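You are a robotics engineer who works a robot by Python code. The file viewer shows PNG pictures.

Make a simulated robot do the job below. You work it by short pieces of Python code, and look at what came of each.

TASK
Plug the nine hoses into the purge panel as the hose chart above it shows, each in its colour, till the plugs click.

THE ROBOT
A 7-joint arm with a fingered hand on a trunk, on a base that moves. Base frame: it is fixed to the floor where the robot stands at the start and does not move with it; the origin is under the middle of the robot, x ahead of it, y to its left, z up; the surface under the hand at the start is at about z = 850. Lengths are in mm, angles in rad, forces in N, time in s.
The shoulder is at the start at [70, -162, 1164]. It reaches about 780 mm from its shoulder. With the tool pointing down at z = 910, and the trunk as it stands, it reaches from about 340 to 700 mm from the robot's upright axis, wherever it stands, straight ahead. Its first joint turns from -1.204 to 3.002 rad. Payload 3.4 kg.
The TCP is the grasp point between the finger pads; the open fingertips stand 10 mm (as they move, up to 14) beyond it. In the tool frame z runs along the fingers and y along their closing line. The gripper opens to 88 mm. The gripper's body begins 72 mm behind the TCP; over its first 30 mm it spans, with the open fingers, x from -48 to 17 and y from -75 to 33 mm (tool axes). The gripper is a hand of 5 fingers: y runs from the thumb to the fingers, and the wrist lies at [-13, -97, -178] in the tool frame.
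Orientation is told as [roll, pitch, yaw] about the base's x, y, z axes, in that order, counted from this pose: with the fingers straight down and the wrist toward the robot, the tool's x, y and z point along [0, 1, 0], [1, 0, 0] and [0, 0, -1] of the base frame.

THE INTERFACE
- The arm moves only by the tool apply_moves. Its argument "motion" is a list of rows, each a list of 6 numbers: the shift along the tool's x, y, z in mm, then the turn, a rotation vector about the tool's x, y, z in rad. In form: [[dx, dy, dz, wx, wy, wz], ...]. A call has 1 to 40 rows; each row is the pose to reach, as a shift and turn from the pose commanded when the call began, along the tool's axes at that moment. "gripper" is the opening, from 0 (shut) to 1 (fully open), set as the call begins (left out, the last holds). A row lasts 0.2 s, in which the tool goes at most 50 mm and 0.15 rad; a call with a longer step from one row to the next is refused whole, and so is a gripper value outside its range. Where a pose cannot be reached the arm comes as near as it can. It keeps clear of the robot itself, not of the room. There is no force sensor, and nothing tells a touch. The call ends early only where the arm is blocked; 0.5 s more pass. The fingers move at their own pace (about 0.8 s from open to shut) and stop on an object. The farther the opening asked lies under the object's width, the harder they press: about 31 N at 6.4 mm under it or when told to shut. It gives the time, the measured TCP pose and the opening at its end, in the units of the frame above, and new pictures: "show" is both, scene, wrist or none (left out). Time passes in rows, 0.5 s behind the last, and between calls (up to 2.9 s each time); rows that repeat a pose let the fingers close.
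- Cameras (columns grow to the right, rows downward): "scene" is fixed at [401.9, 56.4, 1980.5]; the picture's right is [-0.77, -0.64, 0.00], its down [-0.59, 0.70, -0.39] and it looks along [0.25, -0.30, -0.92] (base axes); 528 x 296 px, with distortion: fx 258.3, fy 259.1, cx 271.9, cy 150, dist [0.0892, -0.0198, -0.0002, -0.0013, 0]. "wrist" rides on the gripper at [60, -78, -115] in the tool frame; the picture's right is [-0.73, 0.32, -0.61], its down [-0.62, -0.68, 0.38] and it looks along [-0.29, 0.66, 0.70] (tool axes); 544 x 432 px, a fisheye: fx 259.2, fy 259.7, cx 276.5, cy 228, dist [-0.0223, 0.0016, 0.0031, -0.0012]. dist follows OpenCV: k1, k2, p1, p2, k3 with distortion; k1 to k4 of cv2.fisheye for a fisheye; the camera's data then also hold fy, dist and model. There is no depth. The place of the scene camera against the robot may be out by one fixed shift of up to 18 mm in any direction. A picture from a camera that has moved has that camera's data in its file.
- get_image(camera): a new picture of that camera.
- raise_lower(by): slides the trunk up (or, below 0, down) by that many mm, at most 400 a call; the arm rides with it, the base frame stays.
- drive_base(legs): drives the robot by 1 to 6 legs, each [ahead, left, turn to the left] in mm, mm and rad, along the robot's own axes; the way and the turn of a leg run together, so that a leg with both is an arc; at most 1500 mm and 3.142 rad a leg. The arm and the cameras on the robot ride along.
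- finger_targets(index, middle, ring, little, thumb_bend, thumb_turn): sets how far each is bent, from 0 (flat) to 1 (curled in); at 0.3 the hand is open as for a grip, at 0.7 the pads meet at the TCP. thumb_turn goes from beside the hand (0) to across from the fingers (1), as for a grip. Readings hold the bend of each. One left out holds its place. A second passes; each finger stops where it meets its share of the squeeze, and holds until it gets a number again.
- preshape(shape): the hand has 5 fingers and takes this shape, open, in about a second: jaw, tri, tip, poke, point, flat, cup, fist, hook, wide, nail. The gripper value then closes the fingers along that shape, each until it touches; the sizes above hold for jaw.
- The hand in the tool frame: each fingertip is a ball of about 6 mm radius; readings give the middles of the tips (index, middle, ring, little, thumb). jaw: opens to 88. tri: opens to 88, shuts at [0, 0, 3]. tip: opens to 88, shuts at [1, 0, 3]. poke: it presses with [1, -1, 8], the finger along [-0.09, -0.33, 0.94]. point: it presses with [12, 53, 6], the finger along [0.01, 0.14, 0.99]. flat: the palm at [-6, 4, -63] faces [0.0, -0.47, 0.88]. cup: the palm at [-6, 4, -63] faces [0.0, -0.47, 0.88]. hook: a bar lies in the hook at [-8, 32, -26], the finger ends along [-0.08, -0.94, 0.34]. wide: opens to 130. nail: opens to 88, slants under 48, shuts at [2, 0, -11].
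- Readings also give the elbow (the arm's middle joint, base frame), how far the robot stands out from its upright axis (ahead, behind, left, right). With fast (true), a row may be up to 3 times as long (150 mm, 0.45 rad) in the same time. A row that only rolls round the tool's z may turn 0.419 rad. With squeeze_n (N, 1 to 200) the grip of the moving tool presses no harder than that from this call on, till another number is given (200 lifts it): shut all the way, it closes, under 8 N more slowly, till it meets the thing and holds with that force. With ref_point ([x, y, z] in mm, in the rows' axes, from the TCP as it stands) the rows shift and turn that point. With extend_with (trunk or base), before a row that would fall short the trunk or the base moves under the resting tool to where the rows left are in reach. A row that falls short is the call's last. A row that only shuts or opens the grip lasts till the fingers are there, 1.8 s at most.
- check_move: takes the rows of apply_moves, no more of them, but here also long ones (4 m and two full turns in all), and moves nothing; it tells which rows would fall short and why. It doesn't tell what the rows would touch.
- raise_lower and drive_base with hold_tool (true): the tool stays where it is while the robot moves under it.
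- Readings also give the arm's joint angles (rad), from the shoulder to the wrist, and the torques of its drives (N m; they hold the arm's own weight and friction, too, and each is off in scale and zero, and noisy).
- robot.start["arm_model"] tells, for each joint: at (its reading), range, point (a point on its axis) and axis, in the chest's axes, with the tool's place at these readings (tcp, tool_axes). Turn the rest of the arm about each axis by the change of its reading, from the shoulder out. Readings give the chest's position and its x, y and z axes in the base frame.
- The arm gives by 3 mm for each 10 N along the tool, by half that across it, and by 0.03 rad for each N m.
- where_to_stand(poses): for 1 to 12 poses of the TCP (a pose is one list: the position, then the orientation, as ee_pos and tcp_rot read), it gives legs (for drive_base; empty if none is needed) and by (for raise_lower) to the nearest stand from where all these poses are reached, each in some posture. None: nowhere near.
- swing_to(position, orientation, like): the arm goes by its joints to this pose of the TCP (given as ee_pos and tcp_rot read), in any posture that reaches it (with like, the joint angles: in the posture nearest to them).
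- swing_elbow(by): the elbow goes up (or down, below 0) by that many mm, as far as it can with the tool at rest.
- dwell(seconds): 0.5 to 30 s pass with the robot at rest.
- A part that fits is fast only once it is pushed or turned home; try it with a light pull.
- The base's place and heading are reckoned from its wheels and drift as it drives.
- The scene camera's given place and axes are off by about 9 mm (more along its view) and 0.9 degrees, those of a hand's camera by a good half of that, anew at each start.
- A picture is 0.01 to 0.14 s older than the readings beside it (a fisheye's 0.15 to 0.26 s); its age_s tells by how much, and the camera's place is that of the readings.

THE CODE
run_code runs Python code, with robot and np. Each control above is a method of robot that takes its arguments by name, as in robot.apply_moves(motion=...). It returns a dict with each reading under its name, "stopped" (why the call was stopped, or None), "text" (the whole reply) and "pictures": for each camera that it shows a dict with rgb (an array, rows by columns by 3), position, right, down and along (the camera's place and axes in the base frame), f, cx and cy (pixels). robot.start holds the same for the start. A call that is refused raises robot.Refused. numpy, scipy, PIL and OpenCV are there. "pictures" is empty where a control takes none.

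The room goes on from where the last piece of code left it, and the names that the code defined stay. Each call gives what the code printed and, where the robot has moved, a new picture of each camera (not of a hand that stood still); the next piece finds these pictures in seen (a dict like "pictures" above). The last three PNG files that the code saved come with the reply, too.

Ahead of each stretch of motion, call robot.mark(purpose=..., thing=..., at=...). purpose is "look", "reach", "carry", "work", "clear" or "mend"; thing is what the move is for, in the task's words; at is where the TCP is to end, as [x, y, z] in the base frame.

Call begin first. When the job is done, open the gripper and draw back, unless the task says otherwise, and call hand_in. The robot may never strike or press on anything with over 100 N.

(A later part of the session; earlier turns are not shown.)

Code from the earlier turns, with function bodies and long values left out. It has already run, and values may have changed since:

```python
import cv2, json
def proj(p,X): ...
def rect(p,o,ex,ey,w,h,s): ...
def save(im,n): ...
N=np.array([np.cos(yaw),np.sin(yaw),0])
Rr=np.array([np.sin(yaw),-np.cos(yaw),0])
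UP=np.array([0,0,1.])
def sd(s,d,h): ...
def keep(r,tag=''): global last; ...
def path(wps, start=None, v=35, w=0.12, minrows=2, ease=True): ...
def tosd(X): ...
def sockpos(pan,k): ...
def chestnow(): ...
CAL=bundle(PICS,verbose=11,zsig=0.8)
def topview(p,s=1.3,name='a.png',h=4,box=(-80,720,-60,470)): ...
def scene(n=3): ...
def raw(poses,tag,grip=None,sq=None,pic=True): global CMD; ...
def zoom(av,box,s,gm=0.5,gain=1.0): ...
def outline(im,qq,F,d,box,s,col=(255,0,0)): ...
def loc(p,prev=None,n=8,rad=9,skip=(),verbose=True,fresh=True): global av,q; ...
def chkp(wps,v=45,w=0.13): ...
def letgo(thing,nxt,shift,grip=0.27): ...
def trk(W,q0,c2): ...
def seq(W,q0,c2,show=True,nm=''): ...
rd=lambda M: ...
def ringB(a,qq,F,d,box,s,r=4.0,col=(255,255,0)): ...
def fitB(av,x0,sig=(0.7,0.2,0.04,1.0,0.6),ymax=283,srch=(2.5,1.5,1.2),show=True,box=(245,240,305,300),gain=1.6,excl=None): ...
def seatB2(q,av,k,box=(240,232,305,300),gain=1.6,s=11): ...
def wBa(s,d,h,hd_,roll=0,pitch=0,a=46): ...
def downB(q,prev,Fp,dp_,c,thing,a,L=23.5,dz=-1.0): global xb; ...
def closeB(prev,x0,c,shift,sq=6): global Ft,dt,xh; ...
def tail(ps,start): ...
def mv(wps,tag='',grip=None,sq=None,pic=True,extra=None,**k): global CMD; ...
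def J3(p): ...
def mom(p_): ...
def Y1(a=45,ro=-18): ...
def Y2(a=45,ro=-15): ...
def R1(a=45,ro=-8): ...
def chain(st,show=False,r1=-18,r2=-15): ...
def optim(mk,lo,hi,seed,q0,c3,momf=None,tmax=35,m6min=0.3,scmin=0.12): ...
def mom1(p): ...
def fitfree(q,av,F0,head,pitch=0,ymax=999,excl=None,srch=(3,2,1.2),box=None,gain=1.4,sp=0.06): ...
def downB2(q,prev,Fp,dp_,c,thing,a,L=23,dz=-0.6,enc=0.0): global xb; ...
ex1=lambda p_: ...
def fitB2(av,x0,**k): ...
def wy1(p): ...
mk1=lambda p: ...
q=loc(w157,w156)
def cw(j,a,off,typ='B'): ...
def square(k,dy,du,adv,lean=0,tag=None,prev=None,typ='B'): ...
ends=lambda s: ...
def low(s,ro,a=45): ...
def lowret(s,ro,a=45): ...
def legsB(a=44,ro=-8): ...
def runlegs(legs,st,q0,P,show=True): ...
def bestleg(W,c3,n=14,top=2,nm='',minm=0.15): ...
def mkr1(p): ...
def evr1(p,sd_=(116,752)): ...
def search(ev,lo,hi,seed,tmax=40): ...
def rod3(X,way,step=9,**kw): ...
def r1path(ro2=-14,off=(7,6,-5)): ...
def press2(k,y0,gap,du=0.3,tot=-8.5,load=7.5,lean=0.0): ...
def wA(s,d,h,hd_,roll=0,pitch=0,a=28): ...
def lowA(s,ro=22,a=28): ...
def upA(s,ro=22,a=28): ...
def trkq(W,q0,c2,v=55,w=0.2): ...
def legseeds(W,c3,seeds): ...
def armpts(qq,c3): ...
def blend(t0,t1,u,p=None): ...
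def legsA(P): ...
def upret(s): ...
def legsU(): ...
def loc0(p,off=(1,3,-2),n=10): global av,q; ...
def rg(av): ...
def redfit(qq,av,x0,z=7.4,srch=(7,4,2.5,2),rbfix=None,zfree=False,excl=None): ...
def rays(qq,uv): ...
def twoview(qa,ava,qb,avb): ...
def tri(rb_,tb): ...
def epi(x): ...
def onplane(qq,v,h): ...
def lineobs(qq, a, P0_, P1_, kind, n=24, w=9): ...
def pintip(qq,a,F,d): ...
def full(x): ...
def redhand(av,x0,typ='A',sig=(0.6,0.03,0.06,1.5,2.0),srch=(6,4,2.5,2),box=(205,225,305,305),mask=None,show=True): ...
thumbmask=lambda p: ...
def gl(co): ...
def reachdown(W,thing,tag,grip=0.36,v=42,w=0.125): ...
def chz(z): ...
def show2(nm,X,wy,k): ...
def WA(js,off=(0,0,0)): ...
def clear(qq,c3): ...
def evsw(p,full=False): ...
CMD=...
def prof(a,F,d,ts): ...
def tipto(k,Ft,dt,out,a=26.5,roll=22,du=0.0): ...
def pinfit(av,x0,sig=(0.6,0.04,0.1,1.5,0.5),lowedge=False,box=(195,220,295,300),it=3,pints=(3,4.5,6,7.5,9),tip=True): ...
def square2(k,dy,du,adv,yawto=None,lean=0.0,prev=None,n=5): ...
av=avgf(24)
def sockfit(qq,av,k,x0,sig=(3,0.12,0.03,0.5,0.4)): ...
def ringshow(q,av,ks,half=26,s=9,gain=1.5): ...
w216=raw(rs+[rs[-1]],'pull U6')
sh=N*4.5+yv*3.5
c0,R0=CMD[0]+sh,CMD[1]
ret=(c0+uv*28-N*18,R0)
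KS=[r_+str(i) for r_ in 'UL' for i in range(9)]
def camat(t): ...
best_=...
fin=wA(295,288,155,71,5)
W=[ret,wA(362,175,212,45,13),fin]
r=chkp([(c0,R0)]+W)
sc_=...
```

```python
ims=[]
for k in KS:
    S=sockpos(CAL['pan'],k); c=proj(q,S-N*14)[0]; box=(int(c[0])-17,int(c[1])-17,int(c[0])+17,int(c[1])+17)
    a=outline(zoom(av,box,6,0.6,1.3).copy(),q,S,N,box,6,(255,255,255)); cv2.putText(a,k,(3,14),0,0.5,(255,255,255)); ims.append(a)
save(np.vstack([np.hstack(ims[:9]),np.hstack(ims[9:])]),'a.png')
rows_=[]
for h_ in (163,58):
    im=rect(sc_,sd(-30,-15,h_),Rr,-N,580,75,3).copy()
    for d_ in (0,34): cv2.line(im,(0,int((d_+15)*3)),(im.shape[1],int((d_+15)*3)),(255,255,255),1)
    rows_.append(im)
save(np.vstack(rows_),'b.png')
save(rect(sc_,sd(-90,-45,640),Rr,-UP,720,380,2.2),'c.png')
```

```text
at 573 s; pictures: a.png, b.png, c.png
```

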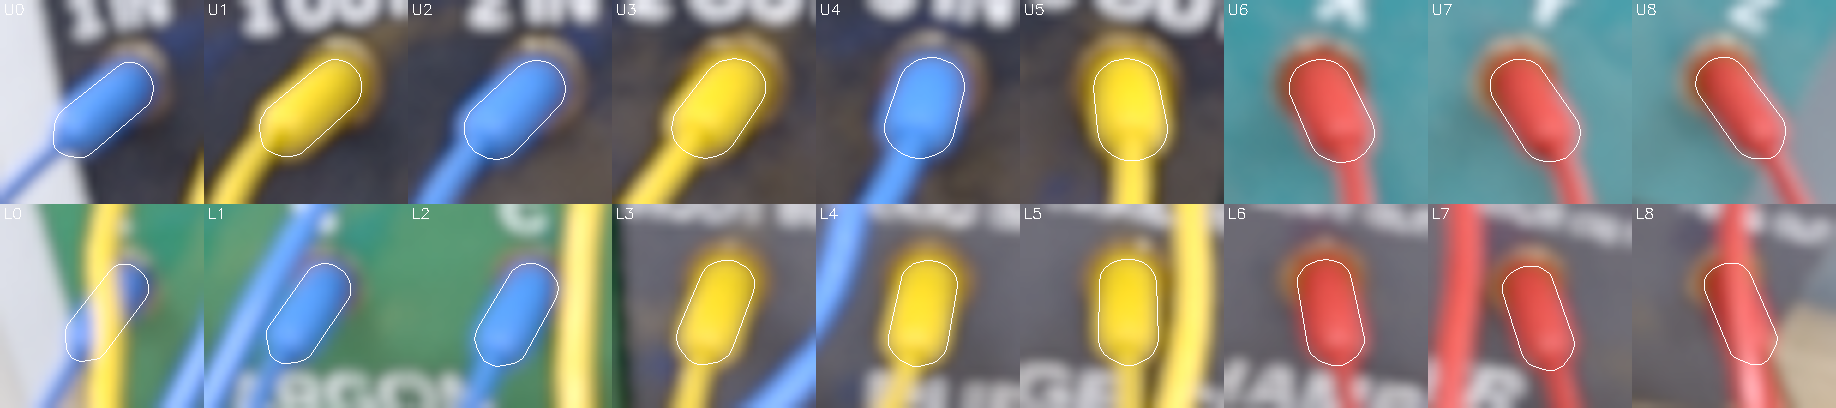

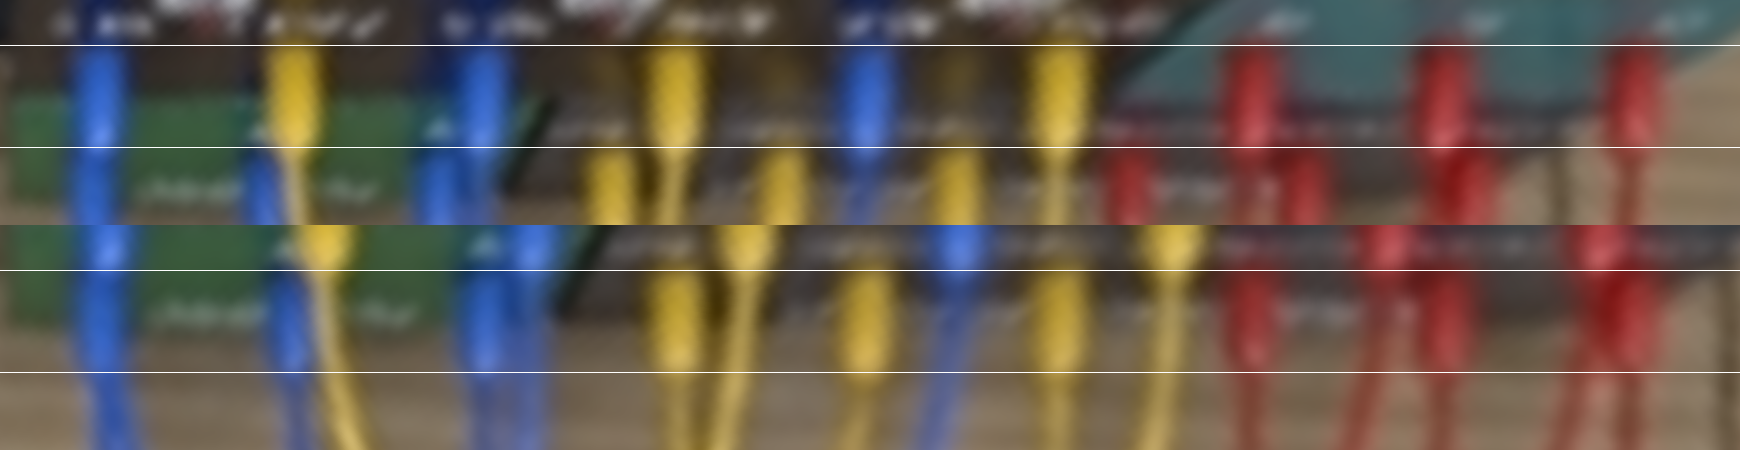

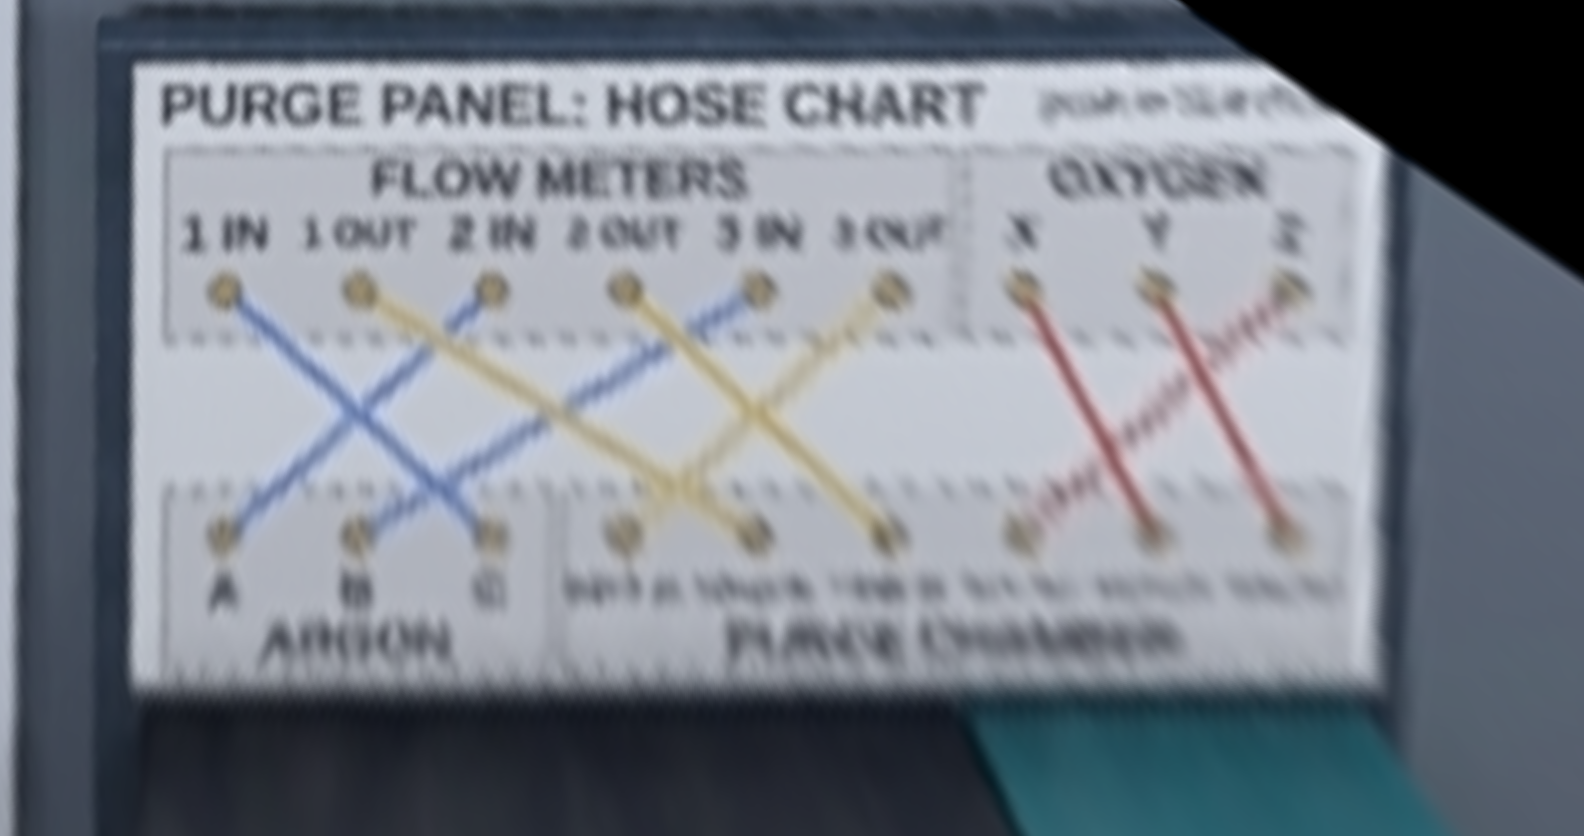

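Request:
hand_in()

```text
Handed in.
```

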